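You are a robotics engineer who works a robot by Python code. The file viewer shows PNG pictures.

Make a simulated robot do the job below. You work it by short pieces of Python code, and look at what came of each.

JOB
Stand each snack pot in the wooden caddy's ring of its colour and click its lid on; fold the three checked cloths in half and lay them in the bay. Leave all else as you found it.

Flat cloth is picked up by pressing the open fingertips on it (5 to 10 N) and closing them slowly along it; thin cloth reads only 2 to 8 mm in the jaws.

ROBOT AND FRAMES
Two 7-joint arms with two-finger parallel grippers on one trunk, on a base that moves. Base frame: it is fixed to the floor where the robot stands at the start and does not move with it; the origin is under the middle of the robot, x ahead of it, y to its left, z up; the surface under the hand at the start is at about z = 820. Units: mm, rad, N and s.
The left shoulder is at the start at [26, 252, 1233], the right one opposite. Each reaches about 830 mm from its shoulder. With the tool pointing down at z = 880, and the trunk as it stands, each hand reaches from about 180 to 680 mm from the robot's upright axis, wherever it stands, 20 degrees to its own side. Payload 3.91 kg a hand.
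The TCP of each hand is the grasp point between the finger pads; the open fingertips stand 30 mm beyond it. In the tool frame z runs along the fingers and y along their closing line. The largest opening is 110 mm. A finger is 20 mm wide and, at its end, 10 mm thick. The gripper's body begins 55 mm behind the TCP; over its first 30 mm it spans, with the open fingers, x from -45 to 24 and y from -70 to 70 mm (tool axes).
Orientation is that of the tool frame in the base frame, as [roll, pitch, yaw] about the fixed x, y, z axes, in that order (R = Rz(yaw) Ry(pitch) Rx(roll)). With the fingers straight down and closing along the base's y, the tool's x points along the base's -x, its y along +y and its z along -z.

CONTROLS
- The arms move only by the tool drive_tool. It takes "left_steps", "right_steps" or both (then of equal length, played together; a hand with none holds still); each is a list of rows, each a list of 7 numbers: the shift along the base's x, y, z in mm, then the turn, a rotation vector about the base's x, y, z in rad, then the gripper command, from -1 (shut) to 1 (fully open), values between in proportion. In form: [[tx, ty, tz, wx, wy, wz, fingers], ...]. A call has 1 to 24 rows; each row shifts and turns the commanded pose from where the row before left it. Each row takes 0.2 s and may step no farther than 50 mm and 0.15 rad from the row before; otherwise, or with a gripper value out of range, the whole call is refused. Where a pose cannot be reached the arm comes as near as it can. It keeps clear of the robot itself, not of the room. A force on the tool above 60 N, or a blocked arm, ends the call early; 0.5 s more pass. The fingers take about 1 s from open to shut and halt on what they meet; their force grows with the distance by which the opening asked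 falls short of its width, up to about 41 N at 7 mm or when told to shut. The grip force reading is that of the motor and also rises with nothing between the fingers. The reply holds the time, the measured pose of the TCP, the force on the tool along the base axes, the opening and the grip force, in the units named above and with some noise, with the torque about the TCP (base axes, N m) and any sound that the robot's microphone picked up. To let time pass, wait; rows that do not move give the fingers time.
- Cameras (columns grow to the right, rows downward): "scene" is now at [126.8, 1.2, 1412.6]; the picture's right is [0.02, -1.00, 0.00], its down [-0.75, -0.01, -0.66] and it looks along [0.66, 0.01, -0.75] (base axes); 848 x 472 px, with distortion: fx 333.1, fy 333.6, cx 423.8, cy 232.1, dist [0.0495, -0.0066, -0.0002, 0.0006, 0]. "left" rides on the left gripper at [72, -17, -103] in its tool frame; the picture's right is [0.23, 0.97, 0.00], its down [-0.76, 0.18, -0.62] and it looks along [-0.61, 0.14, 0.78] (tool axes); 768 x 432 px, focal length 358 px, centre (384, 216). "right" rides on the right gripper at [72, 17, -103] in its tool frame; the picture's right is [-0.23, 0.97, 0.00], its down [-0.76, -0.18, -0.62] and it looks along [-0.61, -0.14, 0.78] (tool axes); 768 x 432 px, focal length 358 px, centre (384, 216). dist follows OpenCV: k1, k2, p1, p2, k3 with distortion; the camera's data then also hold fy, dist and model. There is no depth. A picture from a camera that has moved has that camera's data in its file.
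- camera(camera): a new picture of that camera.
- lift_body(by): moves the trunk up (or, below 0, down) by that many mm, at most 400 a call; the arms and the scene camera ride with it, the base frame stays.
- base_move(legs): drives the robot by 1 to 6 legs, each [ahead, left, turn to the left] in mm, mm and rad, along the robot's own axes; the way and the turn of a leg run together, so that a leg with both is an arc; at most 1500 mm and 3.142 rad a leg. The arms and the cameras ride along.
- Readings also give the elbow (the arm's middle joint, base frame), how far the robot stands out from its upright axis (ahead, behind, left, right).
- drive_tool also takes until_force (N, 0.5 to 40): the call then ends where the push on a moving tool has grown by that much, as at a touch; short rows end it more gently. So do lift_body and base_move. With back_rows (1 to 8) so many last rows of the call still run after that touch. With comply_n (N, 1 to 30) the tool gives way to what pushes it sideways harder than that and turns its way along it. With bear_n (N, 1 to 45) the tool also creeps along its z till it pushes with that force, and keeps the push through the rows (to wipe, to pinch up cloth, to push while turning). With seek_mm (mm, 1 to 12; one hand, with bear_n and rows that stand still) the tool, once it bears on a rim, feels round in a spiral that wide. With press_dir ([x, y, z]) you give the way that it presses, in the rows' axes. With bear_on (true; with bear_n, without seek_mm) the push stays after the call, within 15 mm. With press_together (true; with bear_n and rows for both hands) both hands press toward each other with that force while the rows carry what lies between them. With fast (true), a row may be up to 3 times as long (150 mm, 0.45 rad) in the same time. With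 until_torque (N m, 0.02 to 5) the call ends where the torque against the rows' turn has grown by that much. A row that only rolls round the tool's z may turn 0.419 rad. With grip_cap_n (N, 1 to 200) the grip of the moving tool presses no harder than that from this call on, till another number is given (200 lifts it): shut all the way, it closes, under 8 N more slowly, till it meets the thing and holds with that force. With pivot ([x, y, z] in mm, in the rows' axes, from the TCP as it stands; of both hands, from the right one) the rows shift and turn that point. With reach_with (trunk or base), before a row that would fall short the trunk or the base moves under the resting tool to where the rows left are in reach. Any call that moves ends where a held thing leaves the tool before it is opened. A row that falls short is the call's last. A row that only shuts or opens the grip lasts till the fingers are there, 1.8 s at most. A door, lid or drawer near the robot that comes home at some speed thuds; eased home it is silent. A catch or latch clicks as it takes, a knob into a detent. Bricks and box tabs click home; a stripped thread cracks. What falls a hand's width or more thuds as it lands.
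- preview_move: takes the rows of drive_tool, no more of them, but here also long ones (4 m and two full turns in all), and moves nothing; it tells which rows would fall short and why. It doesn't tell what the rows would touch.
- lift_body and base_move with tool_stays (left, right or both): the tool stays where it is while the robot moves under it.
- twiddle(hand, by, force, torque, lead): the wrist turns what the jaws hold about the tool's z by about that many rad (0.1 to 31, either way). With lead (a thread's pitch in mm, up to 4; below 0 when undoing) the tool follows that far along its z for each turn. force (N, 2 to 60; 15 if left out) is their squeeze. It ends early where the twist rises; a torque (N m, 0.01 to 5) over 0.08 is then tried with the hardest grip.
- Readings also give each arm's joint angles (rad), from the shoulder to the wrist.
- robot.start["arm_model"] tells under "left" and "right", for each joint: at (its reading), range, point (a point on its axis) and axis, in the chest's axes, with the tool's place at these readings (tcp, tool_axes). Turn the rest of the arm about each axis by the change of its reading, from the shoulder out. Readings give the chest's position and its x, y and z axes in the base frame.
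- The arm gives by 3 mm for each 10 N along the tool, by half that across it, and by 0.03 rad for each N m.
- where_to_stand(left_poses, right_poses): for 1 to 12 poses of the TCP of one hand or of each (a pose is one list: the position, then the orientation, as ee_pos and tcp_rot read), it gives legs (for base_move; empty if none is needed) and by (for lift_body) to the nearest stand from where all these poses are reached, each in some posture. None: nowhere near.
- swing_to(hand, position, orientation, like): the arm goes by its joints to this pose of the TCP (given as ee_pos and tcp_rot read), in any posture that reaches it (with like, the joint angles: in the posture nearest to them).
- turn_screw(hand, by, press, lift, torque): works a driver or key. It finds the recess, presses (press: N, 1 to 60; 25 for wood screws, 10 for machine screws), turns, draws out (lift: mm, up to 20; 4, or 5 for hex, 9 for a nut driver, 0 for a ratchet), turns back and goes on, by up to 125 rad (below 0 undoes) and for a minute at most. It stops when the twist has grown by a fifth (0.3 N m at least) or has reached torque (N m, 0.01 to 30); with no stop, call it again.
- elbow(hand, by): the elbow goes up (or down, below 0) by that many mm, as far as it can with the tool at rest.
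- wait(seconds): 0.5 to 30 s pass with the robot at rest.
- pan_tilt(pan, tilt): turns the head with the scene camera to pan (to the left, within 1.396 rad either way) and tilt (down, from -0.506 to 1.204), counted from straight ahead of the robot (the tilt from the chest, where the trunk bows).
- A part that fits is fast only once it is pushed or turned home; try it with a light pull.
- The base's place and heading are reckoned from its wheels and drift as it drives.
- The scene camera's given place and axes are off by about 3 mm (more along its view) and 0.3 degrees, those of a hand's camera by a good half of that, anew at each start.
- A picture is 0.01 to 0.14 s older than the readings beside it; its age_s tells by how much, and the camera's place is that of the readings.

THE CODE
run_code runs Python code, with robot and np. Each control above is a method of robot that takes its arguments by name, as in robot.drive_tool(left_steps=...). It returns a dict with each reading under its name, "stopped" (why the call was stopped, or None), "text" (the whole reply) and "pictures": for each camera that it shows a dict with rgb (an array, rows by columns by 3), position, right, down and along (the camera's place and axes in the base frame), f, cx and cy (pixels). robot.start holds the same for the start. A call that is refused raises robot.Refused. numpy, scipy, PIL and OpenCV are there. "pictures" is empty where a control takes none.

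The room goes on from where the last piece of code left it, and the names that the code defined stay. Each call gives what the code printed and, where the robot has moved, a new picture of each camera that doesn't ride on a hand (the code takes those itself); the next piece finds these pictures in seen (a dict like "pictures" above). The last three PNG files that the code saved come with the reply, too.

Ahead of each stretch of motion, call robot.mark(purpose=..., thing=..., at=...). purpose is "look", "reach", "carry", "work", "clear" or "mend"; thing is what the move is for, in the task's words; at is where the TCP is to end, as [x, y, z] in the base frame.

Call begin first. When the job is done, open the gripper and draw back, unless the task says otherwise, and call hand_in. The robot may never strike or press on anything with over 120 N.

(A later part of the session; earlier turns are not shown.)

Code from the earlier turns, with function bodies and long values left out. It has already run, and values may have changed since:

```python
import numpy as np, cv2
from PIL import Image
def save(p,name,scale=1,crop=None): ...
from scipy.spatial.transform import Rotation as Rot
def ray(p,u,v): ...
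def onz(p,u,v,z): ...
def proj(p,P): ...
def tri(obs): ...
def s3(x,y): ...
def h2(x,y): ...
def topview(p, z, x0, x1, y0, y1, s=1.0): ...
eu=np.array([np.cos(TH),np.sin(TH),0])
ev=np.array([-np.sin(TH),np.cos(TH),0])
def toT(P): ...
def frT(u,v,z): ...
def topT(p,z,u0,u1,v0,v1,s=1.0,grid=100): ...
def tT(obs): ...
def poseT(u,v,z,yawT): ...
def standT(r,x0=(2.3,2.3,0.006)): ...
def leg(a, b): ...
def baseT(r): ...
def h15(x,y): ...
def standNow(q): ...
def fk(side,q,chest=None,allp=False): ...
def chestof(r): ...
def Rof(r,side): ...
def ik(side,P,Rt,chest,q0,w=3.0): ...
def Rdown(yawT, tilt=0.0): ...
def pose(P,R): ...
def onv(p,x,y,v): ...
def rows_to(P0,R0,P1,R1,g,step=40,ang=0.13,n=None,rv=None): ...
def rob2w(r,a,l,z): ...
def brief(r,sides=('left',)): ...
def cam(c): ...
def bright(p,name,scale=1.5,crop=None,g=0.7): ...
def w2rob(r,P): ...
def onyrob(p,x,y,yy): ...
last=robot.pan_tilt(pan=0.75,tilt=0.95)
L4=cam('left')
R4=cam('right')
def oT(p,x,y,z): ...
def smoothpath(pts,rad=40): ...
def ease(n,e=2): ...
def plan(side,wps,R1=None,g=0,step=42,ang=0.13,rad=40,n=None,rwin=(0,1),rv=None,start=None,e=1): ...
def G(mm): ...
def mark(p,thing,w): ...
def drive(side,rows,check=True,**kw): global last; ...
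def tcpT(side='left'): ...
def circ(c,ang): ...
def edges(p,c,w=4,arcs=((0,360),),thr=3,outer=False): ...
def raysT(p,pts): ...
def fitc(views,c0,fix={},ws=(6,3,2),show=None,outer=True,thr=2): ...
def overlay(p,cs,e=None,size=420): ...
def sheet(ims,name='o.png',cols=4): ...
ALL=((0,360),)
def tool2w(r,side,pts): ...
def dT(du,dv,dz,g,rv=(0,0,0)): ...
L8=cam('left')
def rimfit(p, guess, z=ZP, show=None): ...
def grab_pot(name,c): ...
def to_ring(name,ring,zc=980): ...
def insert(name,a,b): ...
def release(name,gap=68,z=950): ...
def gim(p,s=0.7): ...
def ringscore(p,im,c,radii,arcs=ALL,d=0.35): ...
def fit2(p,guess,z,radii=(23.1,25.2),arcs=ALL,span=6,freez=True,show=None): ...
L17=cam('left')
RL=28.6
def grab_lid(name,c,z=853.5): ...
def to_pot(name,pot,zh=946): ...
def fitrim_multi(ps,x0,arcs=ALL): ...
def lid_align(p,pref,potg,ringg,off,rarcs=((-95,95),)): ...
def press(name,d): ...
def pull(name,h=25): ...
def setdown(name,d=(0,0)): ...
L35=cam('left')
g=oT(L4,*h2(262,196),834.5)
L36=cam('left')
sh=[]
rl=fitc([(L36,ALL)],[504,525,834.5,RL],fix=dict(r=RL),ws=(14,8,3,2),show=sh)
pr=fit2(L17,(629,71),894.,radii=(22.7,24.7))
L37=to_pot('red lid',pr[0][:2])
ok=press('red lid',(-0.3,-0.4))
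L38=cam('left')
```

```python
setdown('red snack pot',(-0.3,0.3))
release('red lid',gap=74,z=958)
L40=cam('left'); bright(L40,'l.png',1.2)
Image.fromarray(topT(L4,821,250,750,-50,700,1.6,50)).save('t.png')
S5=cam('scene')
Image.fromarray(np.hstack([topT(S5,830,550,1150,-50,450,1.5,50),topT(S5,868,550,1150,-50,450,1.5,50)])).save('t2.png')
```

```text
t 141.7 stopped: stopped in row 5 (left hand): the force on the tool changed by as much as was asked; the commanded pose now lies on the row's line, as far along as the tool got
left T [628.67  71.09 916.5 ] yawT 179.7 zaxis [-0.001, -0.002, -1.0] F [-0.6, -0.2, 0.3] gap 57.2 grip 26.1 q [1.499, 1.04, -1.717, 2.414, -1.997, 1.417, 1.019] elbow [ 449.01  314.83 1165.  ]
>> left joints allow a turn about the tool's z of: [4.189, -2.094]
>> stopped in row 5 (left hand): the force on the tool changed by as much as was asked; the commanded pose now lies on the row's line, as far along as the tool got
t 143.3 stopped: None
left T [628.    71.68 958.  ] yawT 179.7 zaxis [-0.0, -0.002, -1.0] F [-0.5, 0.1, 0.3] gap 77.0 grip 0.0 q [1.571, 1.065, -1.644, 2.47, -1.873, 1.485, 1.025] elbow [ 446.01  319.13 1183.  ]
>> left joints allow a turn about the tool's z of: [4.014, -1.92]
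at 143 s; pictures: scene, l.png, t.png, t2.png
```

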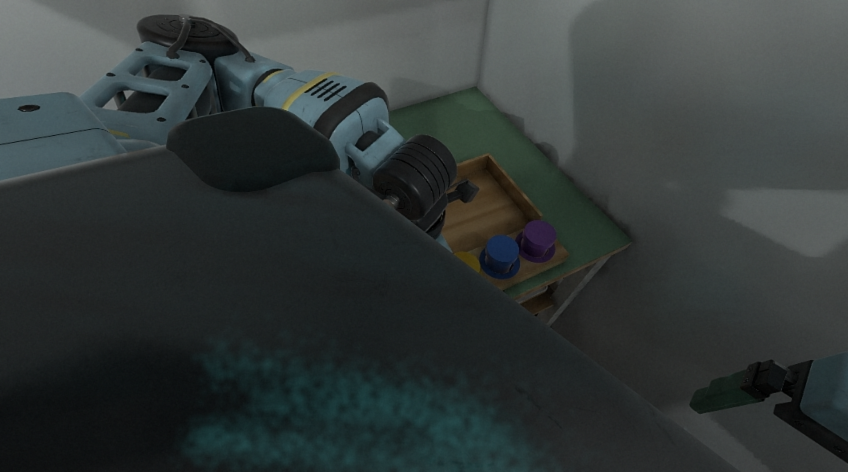

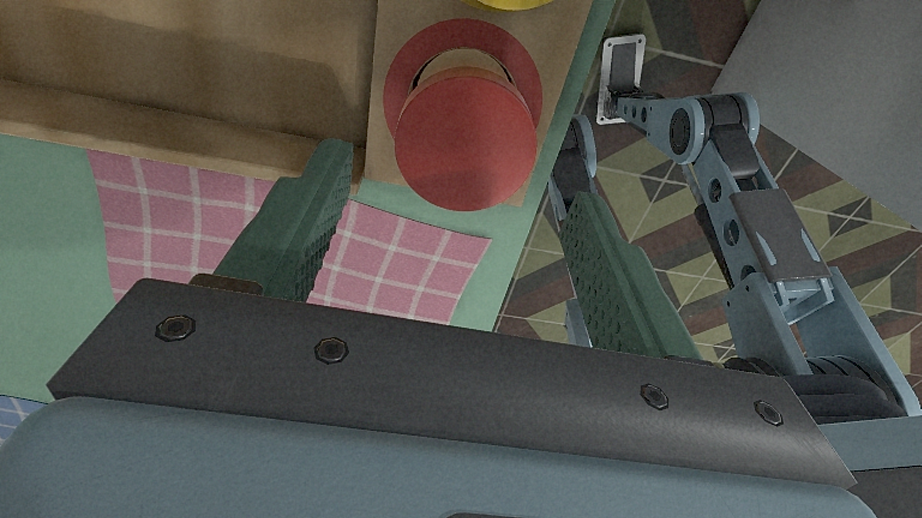

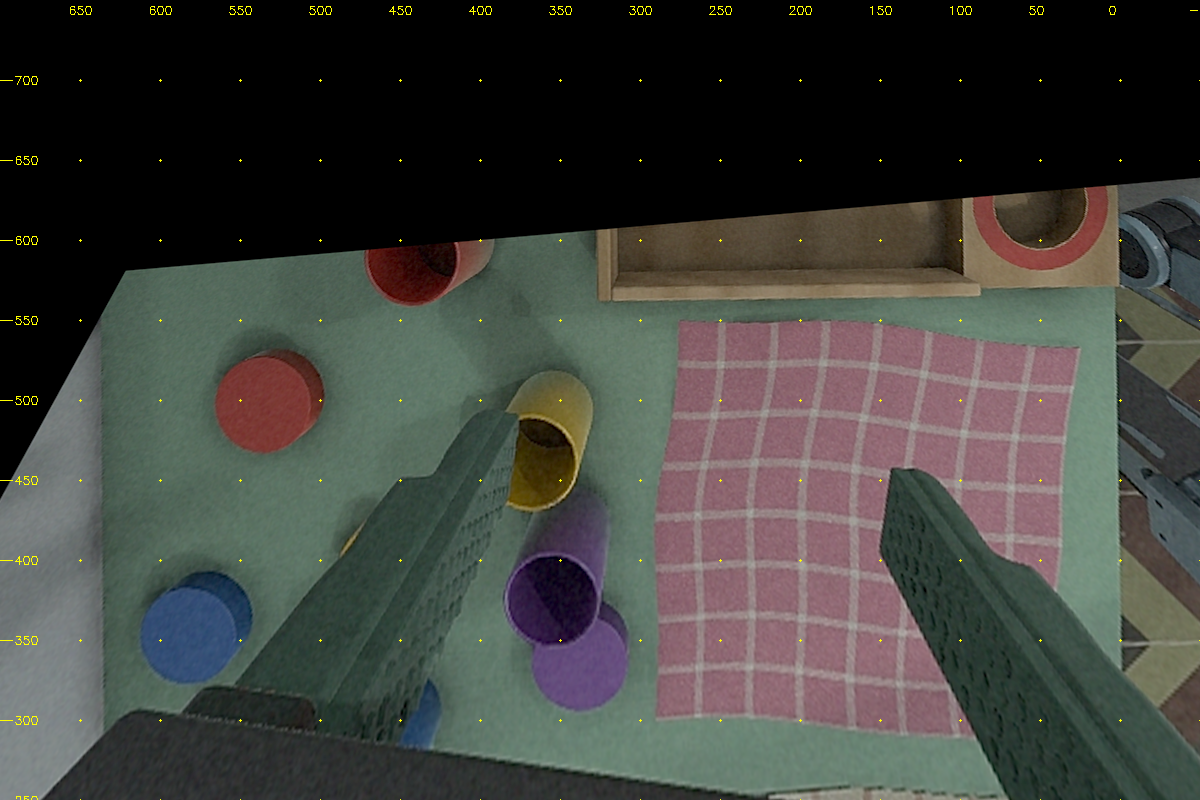

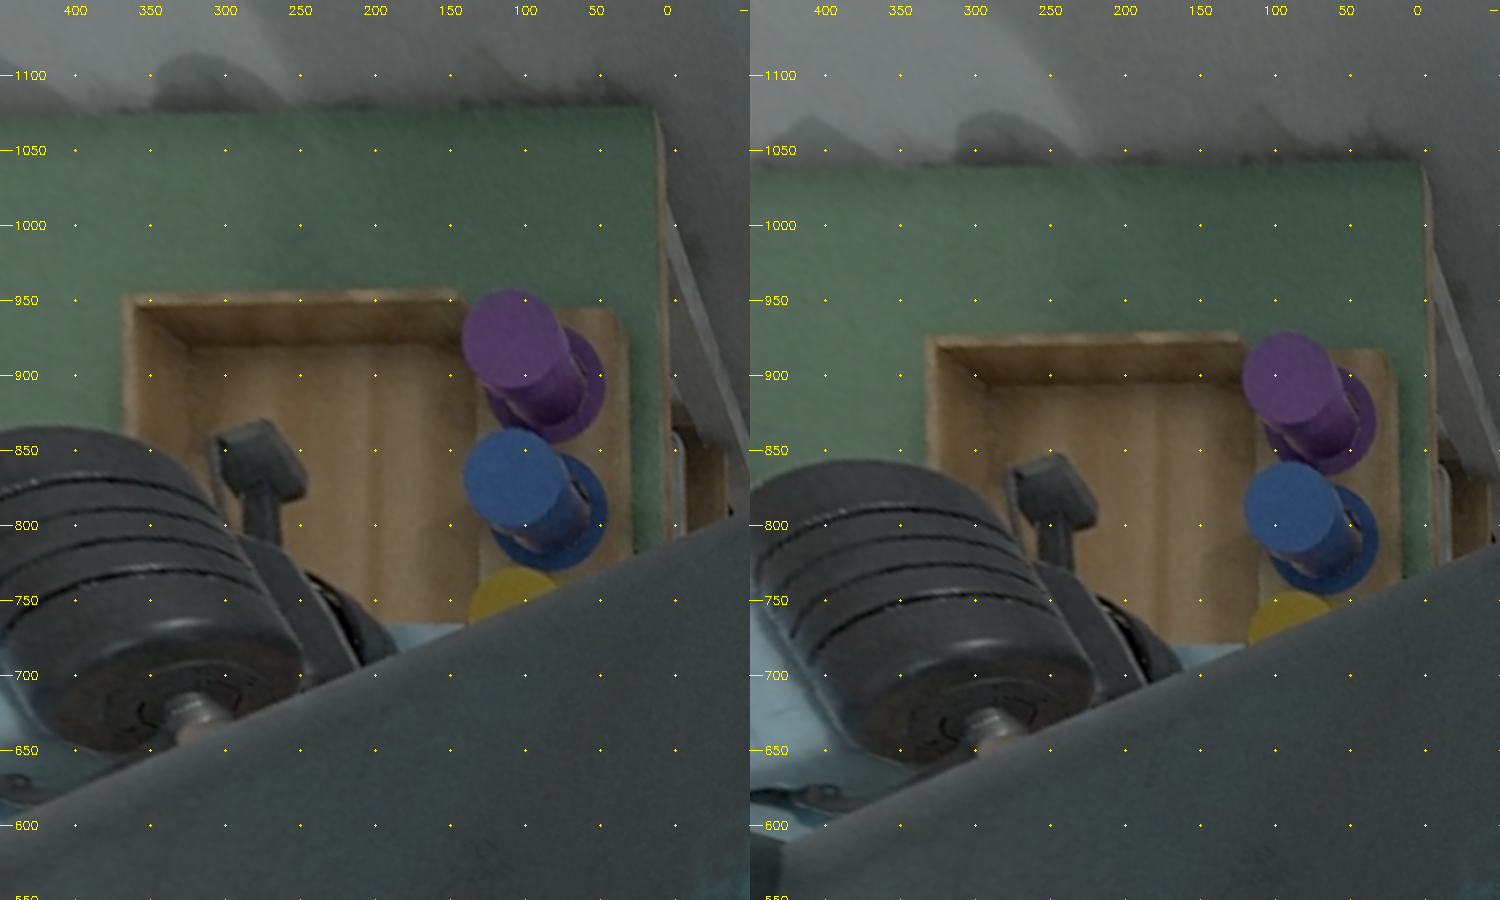

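```python
print('pedal',oT(L8,*h2(1000,110),30),oT(L8,*h2(1040,135),30),'foot',oT(L8,*h2(963,232),20), 'bin top',tT([(L8,*h2(1195,50)),(R4,*h15(535,55))]))
def virt(stand):
    # maps a pose meant for `stand` into the equal robot-relative pose at the present base
    b=baseT(last); a=np.radians(b[2]-stand[2]); Rz=Rot.from_rotvec([0,0,a]).as_matrix()
    def f(w,R): return frT(b[0],b[1],0)+Rz@(frT(*w)-frT(stand[0],stand[1],0)), Rz@R
    return f
def Rc(yawT,lean=0,tiltv=0):
    # lean>0: fingers point toward +u ; tiltv>0: fingers point toward +v
    return Rot.from_rotvec(eu*np.radians(tiltv)).as_matrix()@Rot.from_rotvec(-ev*np.radians(lean)).as_matrix()@Rdown(yawT)
print(Rc(180,10,0)[:,2]@eu,Rc(180,0,10)[:,2]@ev)
def sim(side,seq,stand,q0=None,yawway=None,verbose=True):
    f=virt(stand); ch=chestof(last); q=np.array(q0 if q0 is not None else last[side+'_joint angles'])
    P,R=fk(side,q,ch); R=Rot.from_matrix(R).as_matrix(); out=[]; rows=[]
    b=baseT(last); a=np.radians(stand[2]-b[2]); Rz=Rot.from_rotvec([0,0,a]).as_matrix()
    for k,(w,Rw) in enumerate(seq):
        P1,R1=f(w,Rw); rv=Rot.from_matrix(R1@R.T).as_rotvec()
        if k==0 and yawway and np.sign(rv[2])!=yawway: rv=rv*(1-2*np.pi/np.linalg.norm(rv))
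        n=int(max(2,np.linalg.norm(P1-P)/50,np.linalg.norm(rv)/.2)); emax=0
        for i in range(1,n+1):
            q,e,ea=ik(side,P+(P1-P)*i/n,Rot.from_rotvec(rv*i/n).as_matrix()@R,ch,q); emax=max(emax,e+200*ea)
        el=toT(Rz@(fk(side,q,ch,True)[2][3]-frT(b[0],b[1],0))+frT(stand[0],stand[1],0))
        if verbose: print(side[0],w,np.round(q,2).tolist(),'err %.1f'%emax,'elbow',np.round(el))
        rows.append([*map(float,P1-P),*map(float,rv),0.]); P,R=P1,R1
    return rows
B=(505,-215,72)
def seqs(yl,yr,ll,lr):
    L=[((312,166,1000),Rc(yl,ll)),((312,166,852),Rc(yl,ll)),((312,166,1010),Rc(yl,ll)),((649,295,1010),Rc(yl,ll)),((649,285,955),Rc(yl,ll)),((649,195,868),Rc(yl,ll,18)),((649,150,940),Rc(yl,ll,18))]
    R=[((w[0]+205,w[1],w[2]),Rc(yr,lr,18 if i>4 else 0)) for i,(w,_) in enumerate(L)]
    return L,R
for yl,yr,ll,lr,wl,wr in [(180,0,10,-10,None,None),(180,180,0,0,None,None),(0,0,0,0,1,None)]:
    L,R=seqs(yl,yr,ll,lr); print('---',yl,yr)
    a=sim('left',L,B,yawway=wl); b=sim('right',R,B,yawway=wr)
    print(robot.preview_move(left_steps=a,right_steps=b)['text'])
```

```text
pedal [ 761.94 -279.09   30.  ] [ 744.33 -346.99   30.  ] foot [ 584.53 -301.98   20.  ] bin top (array([ 914.96, -304.51,  378.18]), [7.9, 7.9])
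0.17364817766693033 0.17364817766693022
--- 180 0
l (312, 166, 1000) [1.66, 1.44, -1.58, 2.44, -1.67, 1.31, -0.25] err 0.0 elbow [ -10.   62. 1219.]
l (312, 166, 852) [1.37, 1.3, -1.78, 2.23, -2.05, 0.99, -0.21] err 0.0 elbow [  13.   88. 1174.]
l (312, 166, 1010) [1.67, 1.44, -1.55, 2.44, -1.64, 1.34, -0.26] err 0.0 elbow [ -11.   62. 1221.]
l (649, 295, 1010) [1.73, 0.29, -1.53, 1.4, -1.64, 1.39, -0.14] err 0.0 elbow [ 316.  222. 1201.]
l (649, 285, 955) [1.64, 0.29, -1.58, 1.41, -1.71, 1.31, -0.13] err 0.0 elbow [ 316.  218. 1173.]
l (649, 195, 868) [1.5, 0.25, -1.78, 1.74, -2.3, 1.3, 0.38] err 0.1 elbow [ 324.  203. 1122.]
l (649, 150, 940) [1.59, 0.23, -1.7, 1.95, -2.21, 1.48, 0.5] err 0.0 elbow [ 333.  211. 1152.]
r (517, 166, 1000) [1.61, 0.02, -1.49, 1.64, -1.72, 1.49, -0.29] err 0.0 elbow [ 836.   51. 1165.]
r (517, 166, 852) [1.4, 0.0, -1.67, 1.47, -1.92, 1.27, -0.39] err 0.0 elbow [ 822.   30. 1092.]
r (517, 166, 1010) [1.63, 0.02, -1.48, 1.64, -1.71, 1.51, -0.28] err 0.0 elbow [ 836.   52. 1171.]
r (854, 295, 1010) [1.67, 0.43, -1.39, 1.09, -1.58, 1.56, -1.24] err 0.0 elbow [ 959.   -5. 1189.]
r (854, 285, 955) [1.59, 0.45, -1.41, 1.12, -1.62, 1.47, -1.24] err 0.0 elbow [ 962.  -14. 1162.]
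r (854, 195, 868) [1.32, 0.81, -1.44, 1.72, -1.98, 1.03, -0.98] err 0.1 elbow [1034. -126. 1113.]
r (854, 150, 940) [1.39, 0.97, -1.4, 1.99, -1.93, 1.15, -0.89] err 0.0 elbow [1061. -161. 1147.]
every row is in reach
--- 180 180
l (312, 166, 1000) [1.7, 1.32, -1.6, 2.43, -1.7, 1.5, -0.13] err 0.0 elbow [  13.   96. 1216.]
l (312, 166, 852) [1.41, 1.2, -1.79, 2.23, -2.09, 1.21, -0.1] err 0.0 elbow [  34.  112. 1165.]
l (312, 166, 1010) [1.71, 1.32, -1.57, 2.44, -1.67, 1.52, -0.14] err 0.0 elbow [  12.   95. 1219.]
l (649, 295, 1010) [1.75, 0.19, -1.55, 1.28, -1.64, 1.55, -0.16] err 0.0 elbow [ 350.  216. 1208.]
l (649, 285, 955) [1.67, 0.18, -1.6, 1.29, -1.7, 1.47, -0.14] err 0.0 elbow [ 351.  213. 1179.]
l (649, 195, 868) [1.54, 0.14, -1.81, 1.64, -2.17, 1.43, 0.37] err 0.1 elbow [ 359.  200. 1133.]
l (649, 150, 940) [1.63, 0.13, -1.73, 1.84, -2.08, 1.6, 0.5] err 0.0 elbow [ 366.  206. 1165.]
r (517, 166, 1000) [2.1, -0.12, -1.95, 1.78, -1.57, 1.11, -2.98] err 70.8 elbow [ 791.   56. 1309.]
r (517, 166, 852) [2.03, -0.38, -2.41, 1.6, -1.57, 0.64, -2.98] err 60.7 elbow [ 715.   62. 1273.]
r (517, 166, 1010) [2.09, -0.11, -1.91, 1.79, -1.57, 1.15, -2.98] err 72.2 elbow [ 795.   56. 1308.]
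r (854, 295, 1010) [2.32, 0.32, -2.55, 1.83, -2.05, 0.59, -2.98] err 174.1 elbow [ 932.  -16. 1364.]
r (854, 285, 955) [2.21, 0.33, -2.55, 1.78, -2.12, 0.58, -2.98] err 166.2 elbow [ 938.   -4. 1329.]
r (854, 195, 868) [2.04, 0.49, -2.55, 1.87, -2.43, 0.6, -2.98] err 102.2 elbow [ 983.  -26. 1271.]
r (854, 150, 940) [2.23, 0.58, -2.55, 2.15, -2.35, 0.75, -2.98] err 58.4 elbow [1001.  -60. 1324.]
left hand would fall short: row 6, 7 (row 6: the arm would meet the other arm; short by 104.0 mm and 0.262 rad; another posture of the arm reaches the last pose; with reach_with the robot looks for a place from which the rows are in reach)
right hand would fall short: row 1, 2, 3, 4, 5, 6, 7 (row 1: joint 7 at its end (1 is at the shoulder); short by 51.0 mm and 0.349 rad; another posture of the arm reaches the last pose; with reach_with the robot looks for a place from which the rows are in reach)
--- 0 0
l (312, 166, 1000) [1.26, 1.3, -1.12, 2.43, -1.74, 1.62, 2.98] err 1.3 elbow [  13.   90. 1180.]
l (312, 166, 852) [1.0, 1.2, -1.32, 2.23, -2.13, 1.34, 2.96] err 0.0 elbow [  26.   86. 1127.]
l (312, 166, 1010) [1.13, 1.27, -0.94, 2.43, -1.72, 1.69, 2.98] err 0.5 elbow [  15.   89. 1168.]
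l (649, 295, 1010) [1.43, 0.1, -1.04, 1.28, -2.11, 1.89, 2.88] err 18.1 elbow [ 369.  192. 1119.]
l (649, 285, 955) [1.35, 0.11, -1.08, 1.28, -2.16, 1.8, 2.88] err 0.0 elbow [ 363.  182. 1091.]
l (649, 195, 868) [0.93, 0.06, -1.08, 1.64, -2.82, 1.84, 2.98] err 0.1 elbow [351.  98. 979.]
l (649, 150, 940) [0.91, 0.04, -1.04, 1.86, -2.82, 1.99, 2.98] err 32.9 elbow [357.  93. 977.]
r (517, 166, 1000) [1.66, -0.07, -1.53, 1.57, -1.73, 1.62, -0.26] err 0.0 elbow [ 806.   59. 1179.]
r (517, 166, 852) [1.44, -0.1, -1.73, 1.4, -1.93, 1.4, -0.34] err 0.0 elbow [ 792.   41. 1105.]
r (517, 166, 1010) [1.67, -0.07, -1.52, 1.57, -1.72, 1.64, -0.25] err 0.0 elbow [ 806.   60. 1184.]
r (854, 295, 1010) [1.71, 0.4, -1.47, 1.14, -1.68, 1.58, -1.15] err 0.0 elbow [ 951.    2. 1200.]
r (854, 285, 955) [1.63, 0.42, -1.5, 1.17, -1.73, 1.49, -1.14] err 0.0 elbow [ 955.   -5. 1173.]
r (854, 195, 868) [1.39, 0.77, -1.55, 1.76, -2.16, 1.13, -0.78] err 0.1 elbow [1028. -107. 1123.]
r (854, 150, 940) [1.48, 0.91, -1.5, 2.04, -2.09, 1.27, -0.71] err 0.0 elbow [1055. -140. 1156.]
left hand would fall short: row 4, 7 (row 4: joint 6, 7 at its end (1 is at the shoulder); short by 294.0 mm and 0.0 rad; another posture of the arm reaches the last pose; with reach_with the robot looks for a place from which the rows are in reach)
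at 143 s; pictures: scene
```

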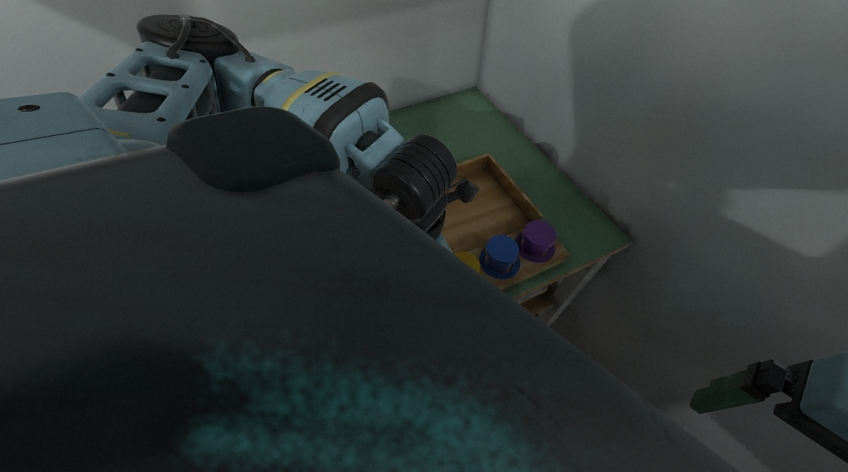

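```python
B=(405,-205,73)
LL,LR=10,-10
def pair(u,v,z,tv=0,sp=205,yaw=0.):
    c,s=np.cos(np.radians(yaw)),np.sin(np.radians(yaw))
    return ((u-sp/2*c,v-sp/2*s,z),Rot.from_rotvec([0,0,np.radians(yaw)]).as_matrix()@Rc(180,LL,tv)),((u+sp/2*c,v+sp/2*s,z),Rot.from_rotvec([0,0,np.radians(yaw)]).as_matrix()@Rc(0,LR,tv))
def simpair(seq,stand):
    L=[x[0] for x in seq];R=[x[1] for x in seq]
    a=sim('left',L,stand); b=sim('right',R,stand)
    print(robot.preview_move(left_steps=a,right_steps=b)['text'])
simpair([pair(415,160,1000,sp=215),pair(415,160,852,sp=215),pair(415,160,1020,sp=215),pair(751,325,1020,15,sp=215),pair(751,300,960,15,sp=215),pair(751,190,868,18,sp=215),pair(751,160,900,18,sp=215),pair(740,200,980,0,sp=215)],B)
print('cream')
simpair([pair(415,160,1000,sp=215),pair(125,165,1000,sp=215),pair(125,165,852,sp=215),pair(125,165,1020,sp=215)],B)
```

```text
l (np.float64(307.5), np.float64(160.0), 1000) [1.67, 1.06, -1.58, 2.42, -1.74, 1.36, 0.09] err 0.0 elbow [ -34.  157. 1203.]
l (np.float64(307.5), np.float64(160.0), 852) [1.38, 0.98, -1.76, 2.22, -2.13, 1.12, 0.07] err 0.0 elbow [ -18.  154. 1137.]
l (np.float64(307.5), np.float64(160.0), 1020) [1.71, 1.07, -1.54, 2.42, -1.67, 1.39, 0.09] err 0.0 elbow [ -34.  157. 1211.]
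l (np.float64(643.5), np.float64(325.0), 1020) [1.77, -0.03, -1.58, 1.09, -1.85, 1.33, -0.14] err 0.1 elbow [ 311.  202. 1213.]
l (np.float64(643.5), np.float64(300.0), 960) [1.68, -0.02, -1.65, 1.16, -1.93, 1.26, -0.04] err 0.0 elbow [ 309.  199. 1181.]
l (np.float64(643.5), np.float64(190.0), 868) [1.53, -0.07, -1.8, 1.4, -2.2, 1.25, 0.34] err 0.0 elbow [ 317.  182. 1128.]
l (np.float64(643.5), np.float64(160.0), 900) [1.57, -0.07, -1.77, 1.52, -2.18, 1.34, 0.42] err 0.0 elbow [ 320.  185. 1143.]
l (np.float64(632.5), np.float64(200.0), 980) [1.63, 0.03, -1.52, 1.42, -1.79, 1.41, 0.11] err 0.0 elbow [ 291.  205. 1169.]
r (np.float64(522.5), np.float64(160.0), 1000) [1.6, 0.35, -1.46, 1.88, -1.69, 1.5, -0.36] err 0.0 elbow [ 832.   24. 1164.]
r (np.float64(522.5), np.float64(160.0), 852) [1.39, 0.32, -1.63, 1.71, -1.93, 1.28, -0.46] err 0.0 elbow [ 817.    5. 1093.]
r (np.float64(522.5), np.float64(160.0), 1020) [1.64, 0.35, -1.44, 1.88, -1.66, 1.52, -0.35] err 0.0 elbow [ 832.   26. 1176.]
r (np.float64(858.5), np.float64(325.0), 1020) [1.65, 0.62, -1.33, 1.08, -1.62, 1.35, -1.47] err 0.0 elbow [ 904.  -32. 1189.]
r (np.float64(858.5), np.float64(300.0), 960) [1.54, 0.69, -1.35, 1.19, -1.65, 1.24, -1.44] err 0.0 elbow [ 917.  -55. 1161.]
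r (np.float64(858.5), np.float64(190.0), 868) [1.3, 0.99, -1.41, 1.61, -1.79, 0.96, -1.3] err 0.0 elbow [ 961. -156. 1133.]
r (np.float64(858.5), np.float64(160.0), 900) [1.33, 1.1, -1.39, 1.77, -1.78, 1.0, -1.25] err 0.0 elbow [ 974. -186. 1152.]
r (np.float64(847.5), np.float64(200.0), 980) [1.57, 0.87, -1.38, 1.5, -1.57, 1.5, -1.26] err 0.0 elbow [ 949. -101. 1177.]
every row is in reach
cream
l (np.float64(307.5), np.float64(160.0), 1000) [1.67, 1.06, -1.58, 2.42, -1.74, 1.36, 0.09] err 0.0 elbow [ -34.  157. 1203.]
l (np.float64(17.5), np.float64(165.0), 1000) [1.66, 1.96, -1.61, 2.25, -1.49, 1.29, -1.01] err 0.0 elbow [-159. -102. 1246.]
l (np.float64(17.5), np.float64(165.0), 852) [1.5, 1.75, -1.96, 2.06, -1.72, 0.82, -0.97] err 0.0 elbow [-152.  -35. 1230.]
l (np.float64(17.5), np.float64(165.0), 1020) [1.65, 1.97, -1.54, 2.26, -1.45, 1.34, -1.01] err 0.0 elbow [-159. -105. 1249.]
r (np.float64(522.5), np.float64(160.0), 1000) [1.6, 0.35, -1.46, 1.88, -1.69, 1.5, -0.36] err 0.0 elbow [ 832.   24. 1164.]
r (np.float64(232.5), np.float64(165.0), 1000) [1.65, -0.38, -1.57, 1.32, -1.72, 1.33, -0.17] err 38.1 elbow [ 598.   73. 1182.]
r (np.float64(232.5), np.float64(165.0), 852) [1.21, -0.38, -1.57, 1.15, -2.13, 1.29, -0.34] err 41.1 elbow [ 584.   26. 1061.]
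r (np.float64(232.5), np.float64(165.0), 1020) [1.72, -0.38, -1.57, 1.33, -1.65, 1.32, -0.16] err 38.3 elbow [ 599.   76. 1202.]
right hand would fall short: row 2, 3, 4 (row 2: the arm would meet the robot's body; short by 59.0 mm and 0.0 rad; no clear posture reaches the last pose from here; it does with the base -71.0 mm ahead and 71.0 to the left; with reach_with the robot looks for a place from which the rows are in reach)
at 143 s; pictures: scene
```

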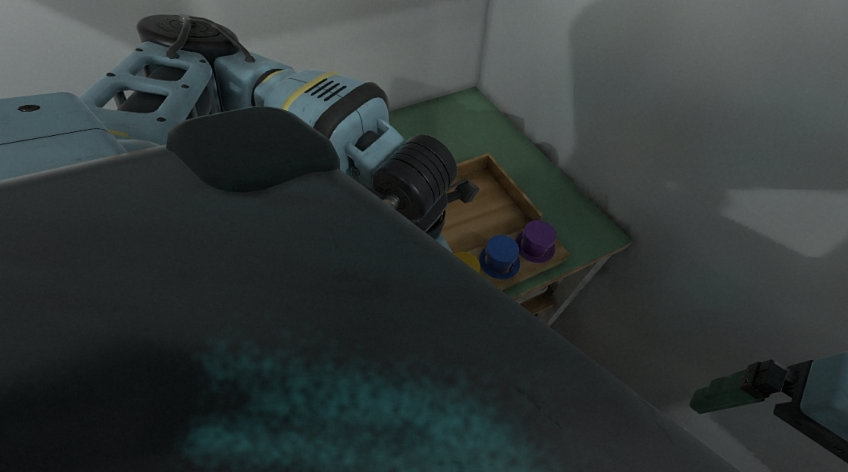

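```python
B=(400,-207,73)
f=virt(B); (wl,Rl_),(wr,Rr_)=pair(415,160,1000,sp=215,yaw=-3)
Pl,Rl1=f(wl,Rl_); Pr,Rr1=f(wr,Rr_); print(toT(Pl),toT(Pr))
n=14
a=plan('left',[tuple(toT(Pl))],Rl1,G(60),n=n); b=plan('right',[tuple(toT(Pr))],Rr1,G(60),n=n)
def drive2(a,b,check=True,**kw):
    global last
    if check:
        t=robot.preview_move(left_steps=a,right_steps=b)['text']
        if 'every row is in reach' not in t: raise RuntimeError(t)
    last=robot.drive_tool(left_steps=a,right_steps=b,**kw); brief(last,('left','right')); return last
mark('reach','pink checked cloth',wl)
drive2(a,b); print(last['stands out'])
lg=[leg(baseT(last),B)]; print(lg)
last=robot.base_move(legs=lg); brief(last,('left','right')); print(baseT(last))
last=robot.pan_tilt(pan=0.0,tilt=0.85)
S6=cam('scene');L41=cam('left');R41=cam('right')
bright(S6,'s.png',2);bright(L41,'l.png',1.5);bright(R41,'r.png',1.5)
```

```text
[ 680.34   61.41 1000.  ] [ 809.27 -110.64 1000.  ]
t 146.6 stopped: None
left T [679.98  61.15 999.8 ] yawT 126.8 zaxis [0.102, -0.139, -0.985] F [-0.4, -0.1, 0.1] gap 59.6 grip 0.0 q [1.677, 1.042, -1.576, 2.379, -1.717, 1.361, 0.017] elbow [ 458.06  319.4  1202.9 ]
right T [ 808.99 -109.97  999.8 ] yawT 306.5 zaxis [-0.101, 0.137, -0.985] F [0.1, 0.3, 0.2] gap 60.2 grip 0.1 q [1.602, 0.365, -1.463, 1.904, -1.705, 1.501, -0.295] elbow [ 903.27 -434.51 1163.9 ]
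>> left joints allow a turn about the tool's z of: [2.967, -2.967]
>> right joints allow a turn about the tool's z of: [3.491, -2.618]
[440.0, 280.0, 590.0, 400.0]
[[-5.355599289242408, 69.48490683626676, 0.8753539062730911]]
t 149.3 stopped: None
left T [322.6  164.33 999.6 ] yawT 175.1 zaxis [0.169, -0.016, -0.985] F [-0.4, -0.5, 0.0] gap 59.6 grip 0.2 q [1.677, 1.042, -1.576, 2.379, -1.717, 1.361, 0.017] elbow [ -18.51  169.57 1201.9 ]
right T [ 536.94  146.62 1000.2 ] yawT 354.8 zaxis [-0.169, 0.016, -0.985] F [0.0, 0.1, -0.1] gap 60.2 grip 0.1 q [1.602, 0.365, -1.463, 1.904, -1.705, 1.501, -0.295] elbow [ 841.95    0.87 1163.9 ]
(np.float64(405.4642771339675), np.float64(-211.0365133530906), np.float64(70.45870836563306))
at 151 s; pictures: scene, s.png, l.png, r.png
```

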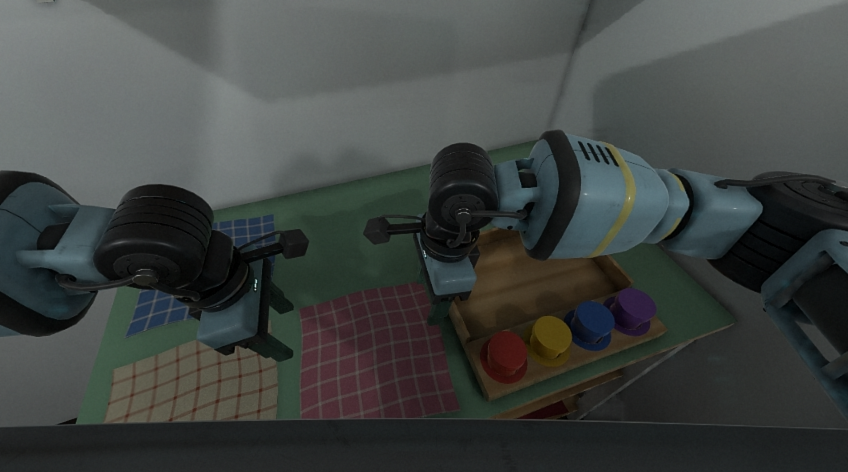

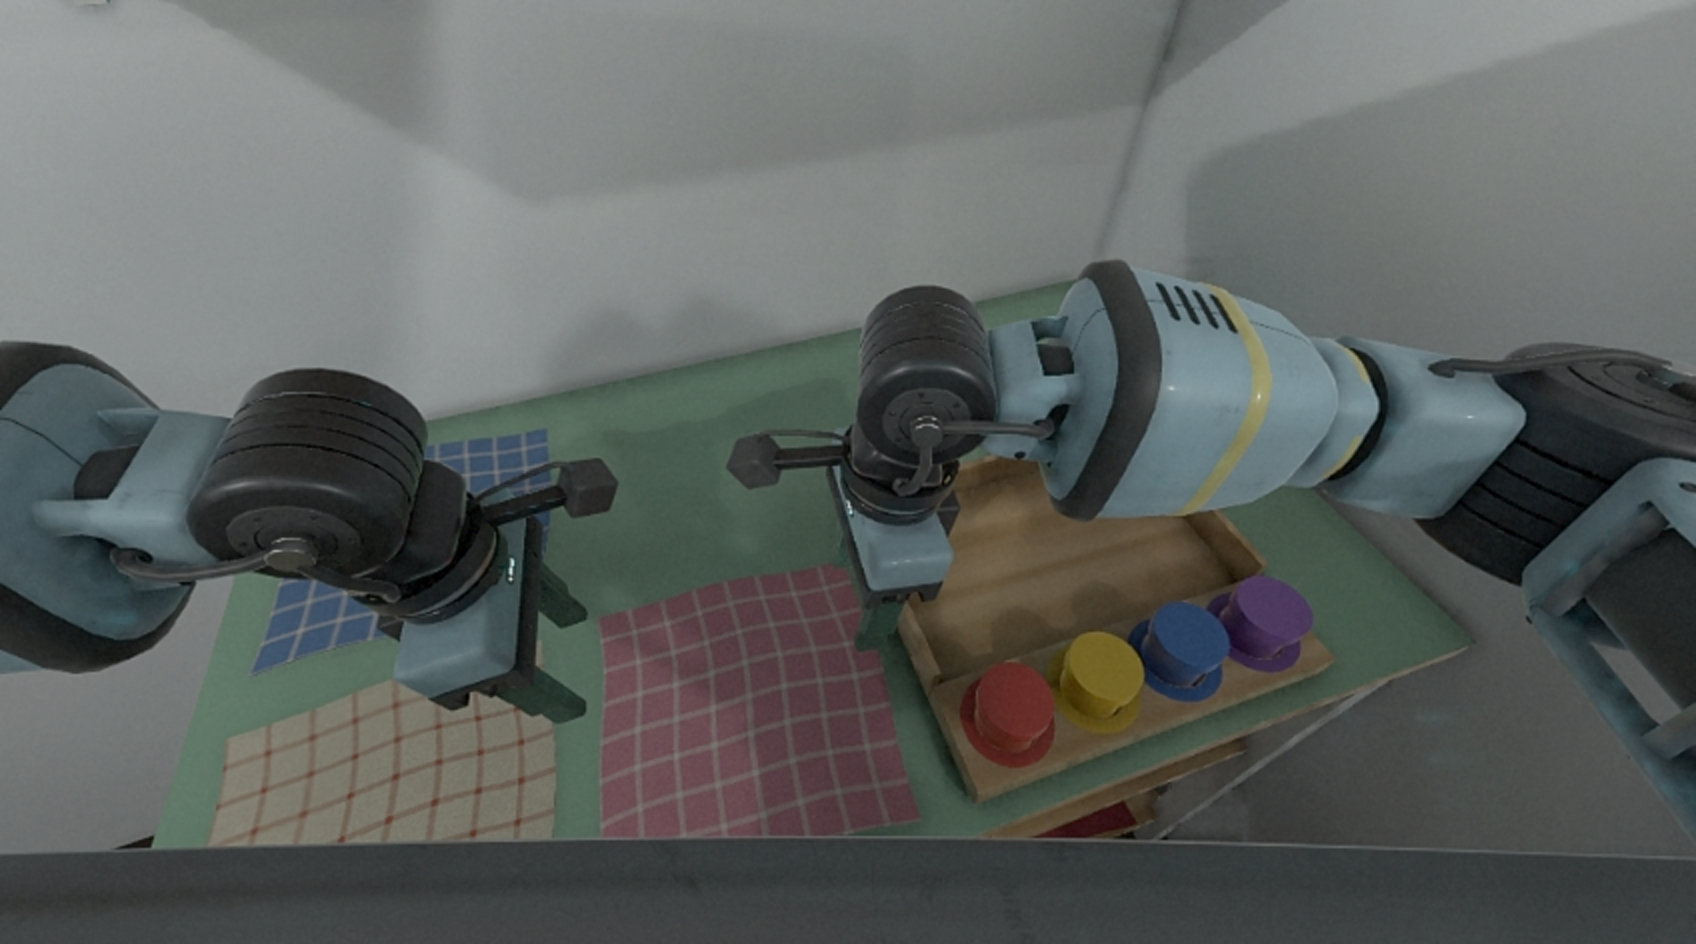

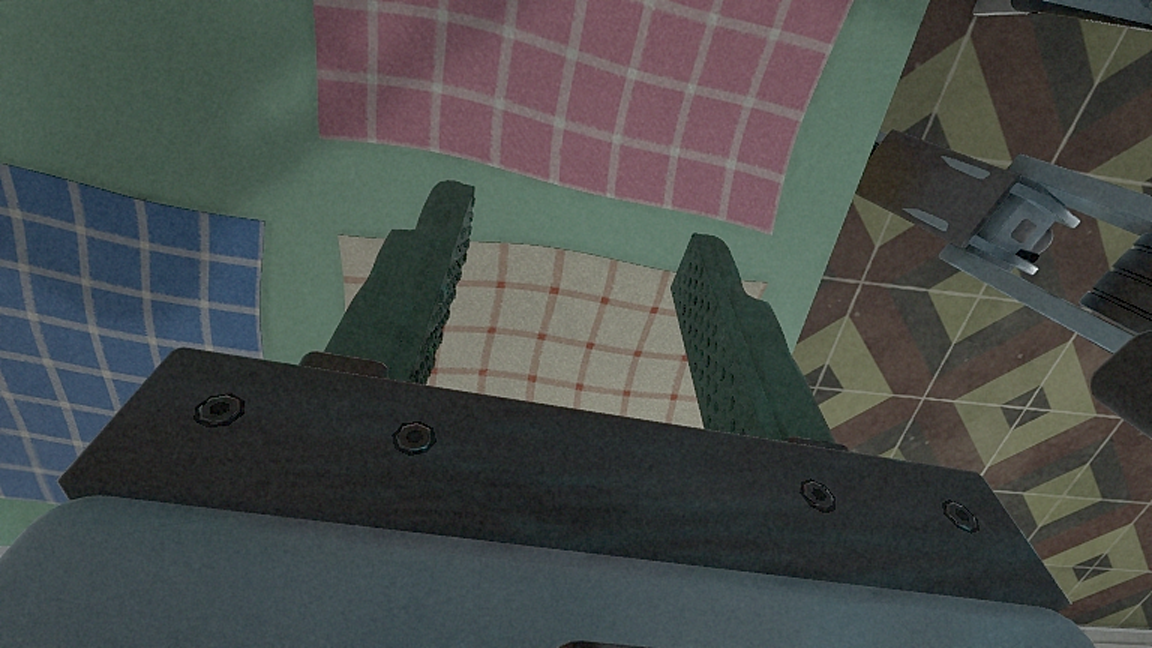

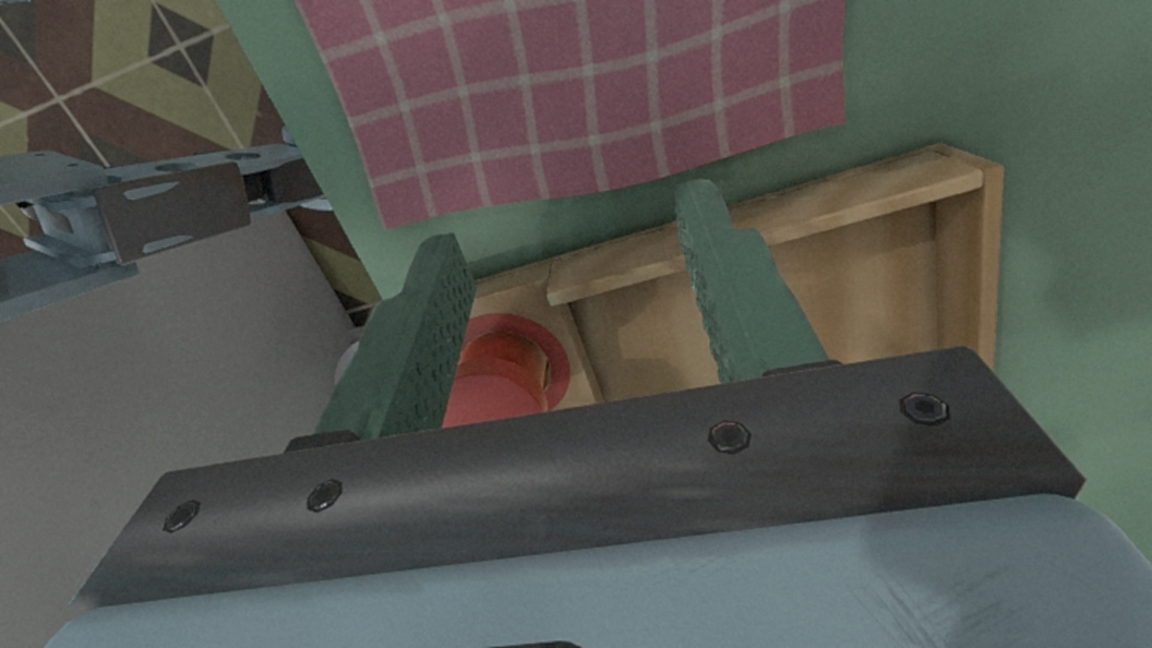

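```python
ZC=821.5
for n,xy in dict(FL=(318,137),NL=(772,233),mid0=(554,181),mid1=(563,114),mid2=(574,50)).items(): print('L',n,oT(L41,*h15(*xy),ZC))
for n,xy in dict(NR=(385,229),FR=(846,121),mid0=(604,191),mid1=(593,141),mid2=(586,70),cadcorner=(940,143)).items(): print('R',n,oT(R41,*h15(*xy),ZC))
print('R wall top',[oT(R41,*h15(*xy),868) for xy in [(1003,165),(985,166),(550,304),(548,290)]],'floor corner',oT(R41,*h15(935,203),830))
Image.fromarray(np.hstack([topT(L41,ZC,200,650,-20,350,2,50),topT(R41,ZC,200,650,-20,350,2,50)])).save('t.png')
Image.fromarray(topT(S6,ZC,-50,1100,-50,680,1.1,50)).save('t2.png')
```

```text
L FL [310.32 289.11 821.5 ]
L NL [290.4   38.94 821.5 ]
L mid0 [303.74 166.99 821.5 ]
L mid1 [338.11 166.53 821.5 ]
L mid2 [367.68 164.98 821.5 ]
R NR [543.53  22.31 821.5 ]
R FR [563.21 275.98 821.5 ]
R mid0 [560.44 148.86 821.5 ]
R mid1 [533.47 150.93 821.5 ]
R mid2 [500.19 157.65 821.5 ]
R cadcorner [588.64 320.25 821.5 ]
R wall top [array([590.1 , 321.94, 868.  ]), array([588.23, 314.64, 868.  ]), array([596.11, 108.8 , 868.  ]), array([588.3 , 110.48, 868.  ])] floor corner [616.64 313.23 830.  ]
at 151 s; pictures: t.png, t2.png
```

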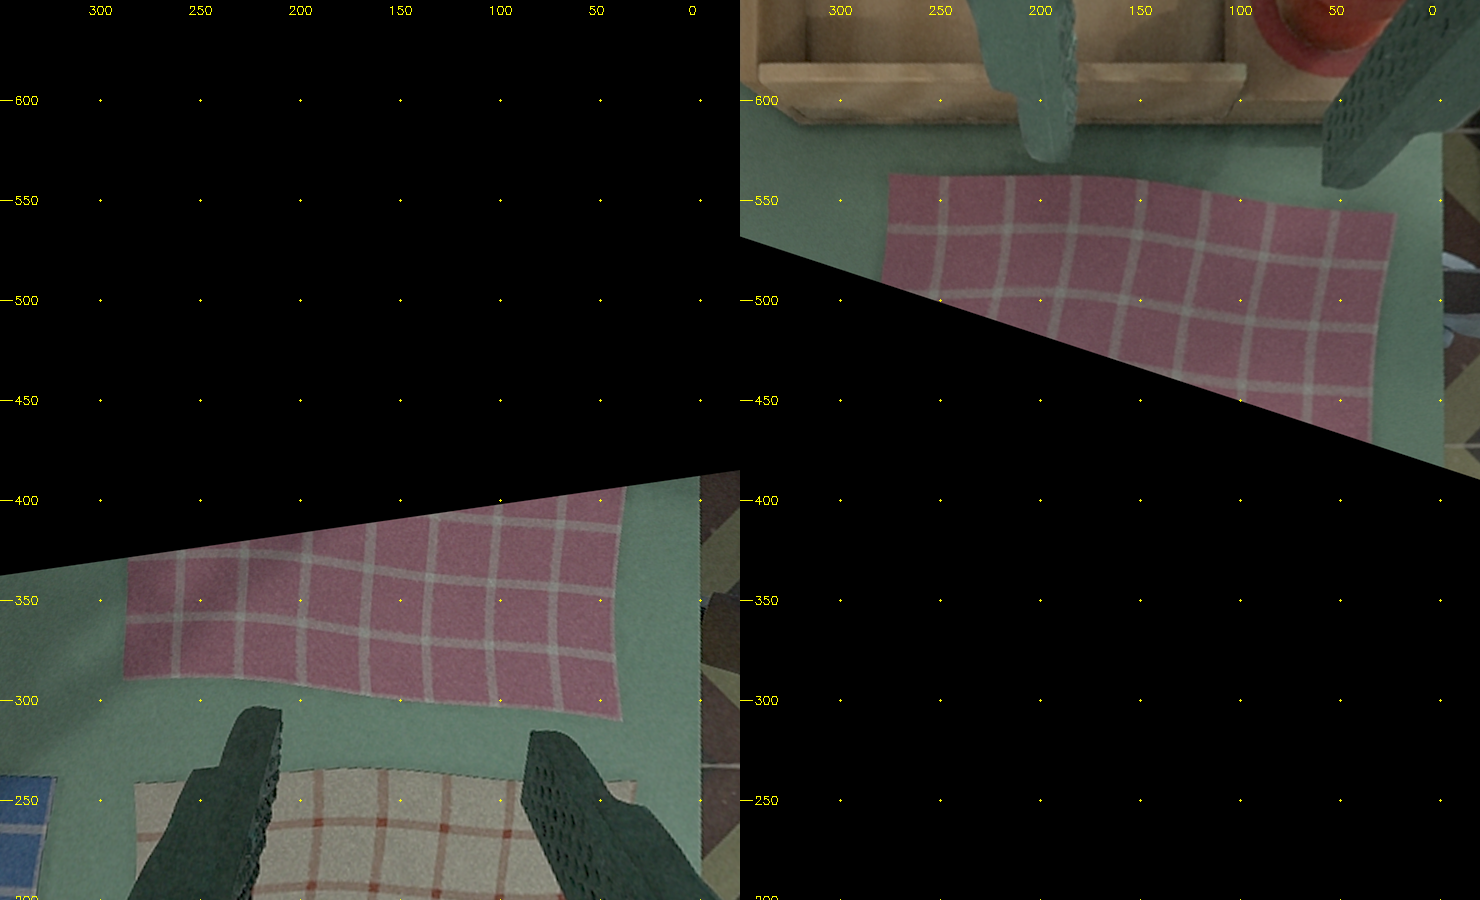

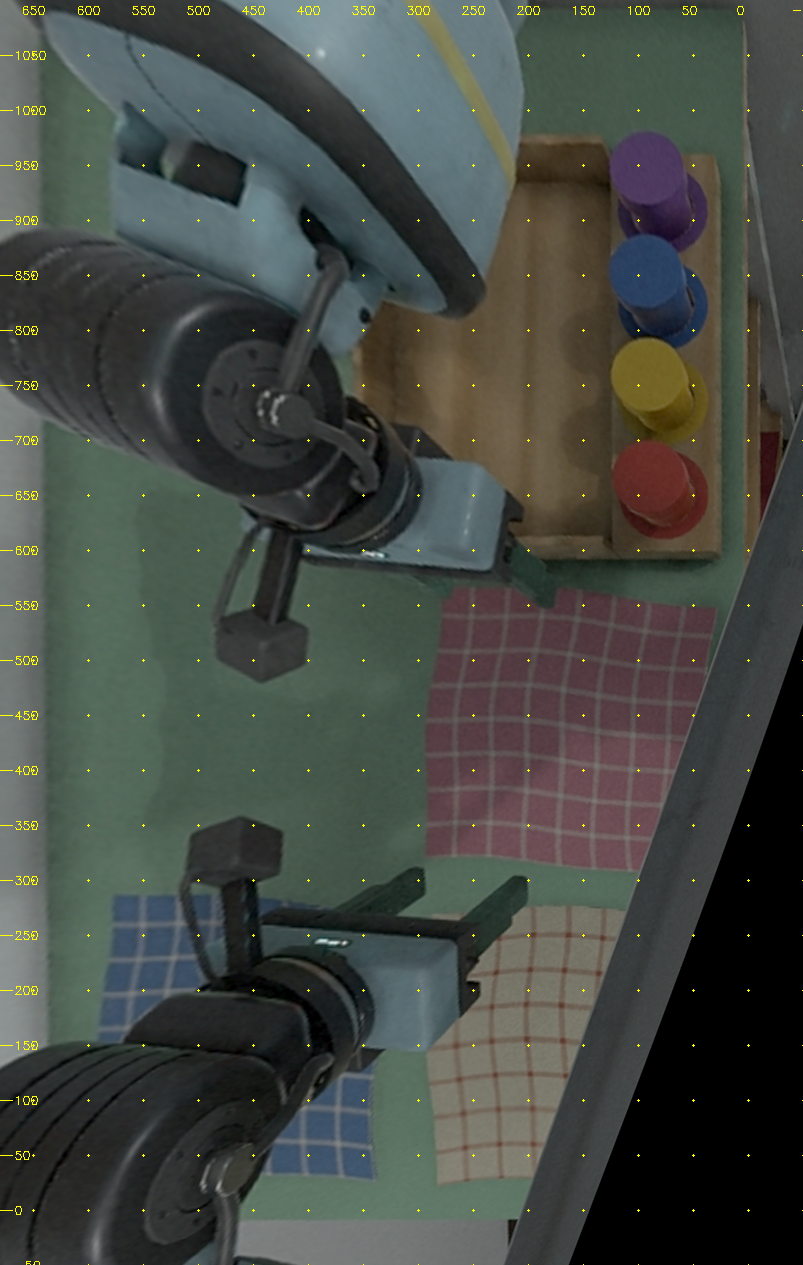

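```python
def plan2(keys,g,step=42,ang=0.12,rad=40,e=1,n=None):
    # keys: list of ((wL,RL),(wR,RR)); both hands share one timing; orientation follows the keys
    PL=[np.array(last['left_ee_pos'])]+[frT(*k[0][0]) for k in keys]; PR=[np.array(last['right_ee_pos'])]+[frT(*k[1][0]) for k in keys]
    RLs=[Rof(last,'left')]+[k[0][1] for k in keys]; RRs=[Rof(last,'right')]+[k[1][1] for k in keys]
    X=[np.r_[a,b,100*Rot.from_matrix(c@RLs[0].T).as_rotvec(),100*Rot.from_matrix(d@RRs[0].T).as_rotvec()] for a,b,c,d in zip(PL,PR,RLs,RRs)]
    c=smoothpath(X,rad*1.41); d=np.diff(c,axis=0)
    ds=np.max([np.linalg.norm(d[:,0:3],axis=1)/step,np.linalg.norm(d[:,3:6],axis=1)/step,np.linalg.norm(d[:,6:9],axis=1)/100/ang,np.linalg.norm(d[:,9:12],axis=1)/100/ang],axis=0)
    s=np.r_[0,np.cumsum(ds)]; m=n or 1
    while not n and np.diff(ease(m,e)).max()*s[-1]>1: m+=1
    f=ease(m,e); Q=np.stack([np.interp(f*s[-1],s,c[:,k]) for k in range(12)],1)
    out=[]
    for i0,j0 in ((0,6),(3,9)):
        Rr=Rot.from_rotvec(Q[:,j0:j0+3]/100)
        out.append([[*map(float,Q[i+1,i0:i0+3]-Q[i,i0:i0+3]),*map(float,(Rr[i+1]*Rr[i].inv()).as_rotvec()),float(g(f[i+1]) if callable(g) else g)] for i in range(m)])
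    return out
def two(wl,wr,z,tv=0):
    yaw=np.degrees(np.arctan2(wr[1]-wl[1],wr[0]-wl[0])); sp=np.hypot(wr[1]-wl[1],wr[0]-wl[0])
    return pair((wl[0]+wr[0])/2,(wl[1]+wr[1])/2,z,tv,sp,yaw)
def still(g,n): return [[0.,0.,0.,0.,0.,0.,float(g)] for i in range(n)]
wl,wr=(326,166),(538,152)
mark('reach','pink checked cloth',(*wl,853))
a,b=plan2([two(wl,wr,900),two(wl,wr,858)],G(60),step=36,e=2)
drive2(a,b)
drive2(still(G(60),5),still(G(60),5),check=False,bear_n=7)
L42=cam('left');R42=cam('right'); bright(L42,'l.png',1.3);bright(R42,'r.png',1.3)
```

```text
t 152.3 stopped: None
left T [326.04 165.16 857.6 ] yawT 176.1 zaxis [0.174, -0.016, -0.985] F [-0.1, -0.5, 0.2] gap 59.6 grip 0.2 q [1.403, 0.96, -1.742, 2.192, -2.082, 1.133, 0.019] elbow [  -1.56  167.82 1138.1 ]
right T [538.1  151.82 857.4 ] yawT 355.9 zaxis [-0.17, 0.013, -0.985] F [-0.3, -0.3, 0.5] gap 60.2 grip 0.1 q [1.391, 0.34, -1.616, 1.726, -1.934, 1.297, -0.426] elbow [ 826.22  -16.15 1093.  ]
>> left joints allow a turn about the tool's z of: [3.316, -3.142]
>> right joints allow a turn about the tool's z of: [4.014, -2.618]
t 153.5 stopped: None
left T [327.32 165.45 852.8 ] yawT 176.1 zaxis [0.175, -0.011, -0.985] F [-1.2, 0.0, 8.3] gap 59.6 grip 0.1 q [1.393, 0.951, -1.744, 2.18, -2.093, 1.127, 0.019] elbow [   0.72  167.76 1135.  ]
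right T [537.97 151.88 856.9 ] yawT 355.9 zaxis [-0.167, 0.014, -0.986] F [2.2, -1.9, 5.7] gap 60.2 grip 0.0 q [1.391, 0.337, -1.618, 1.723, -1.937, 1.297, -0.424] elbow [ 825.67  -15.3  1092.9 ]
>> left joints allow a turn about the tool's z of: [3.316, -3.142]
>> right joints allow a turn about the tool's z of: [4.014, -2.618]
at 154 s; pictures: scene, l.png, r.png
```

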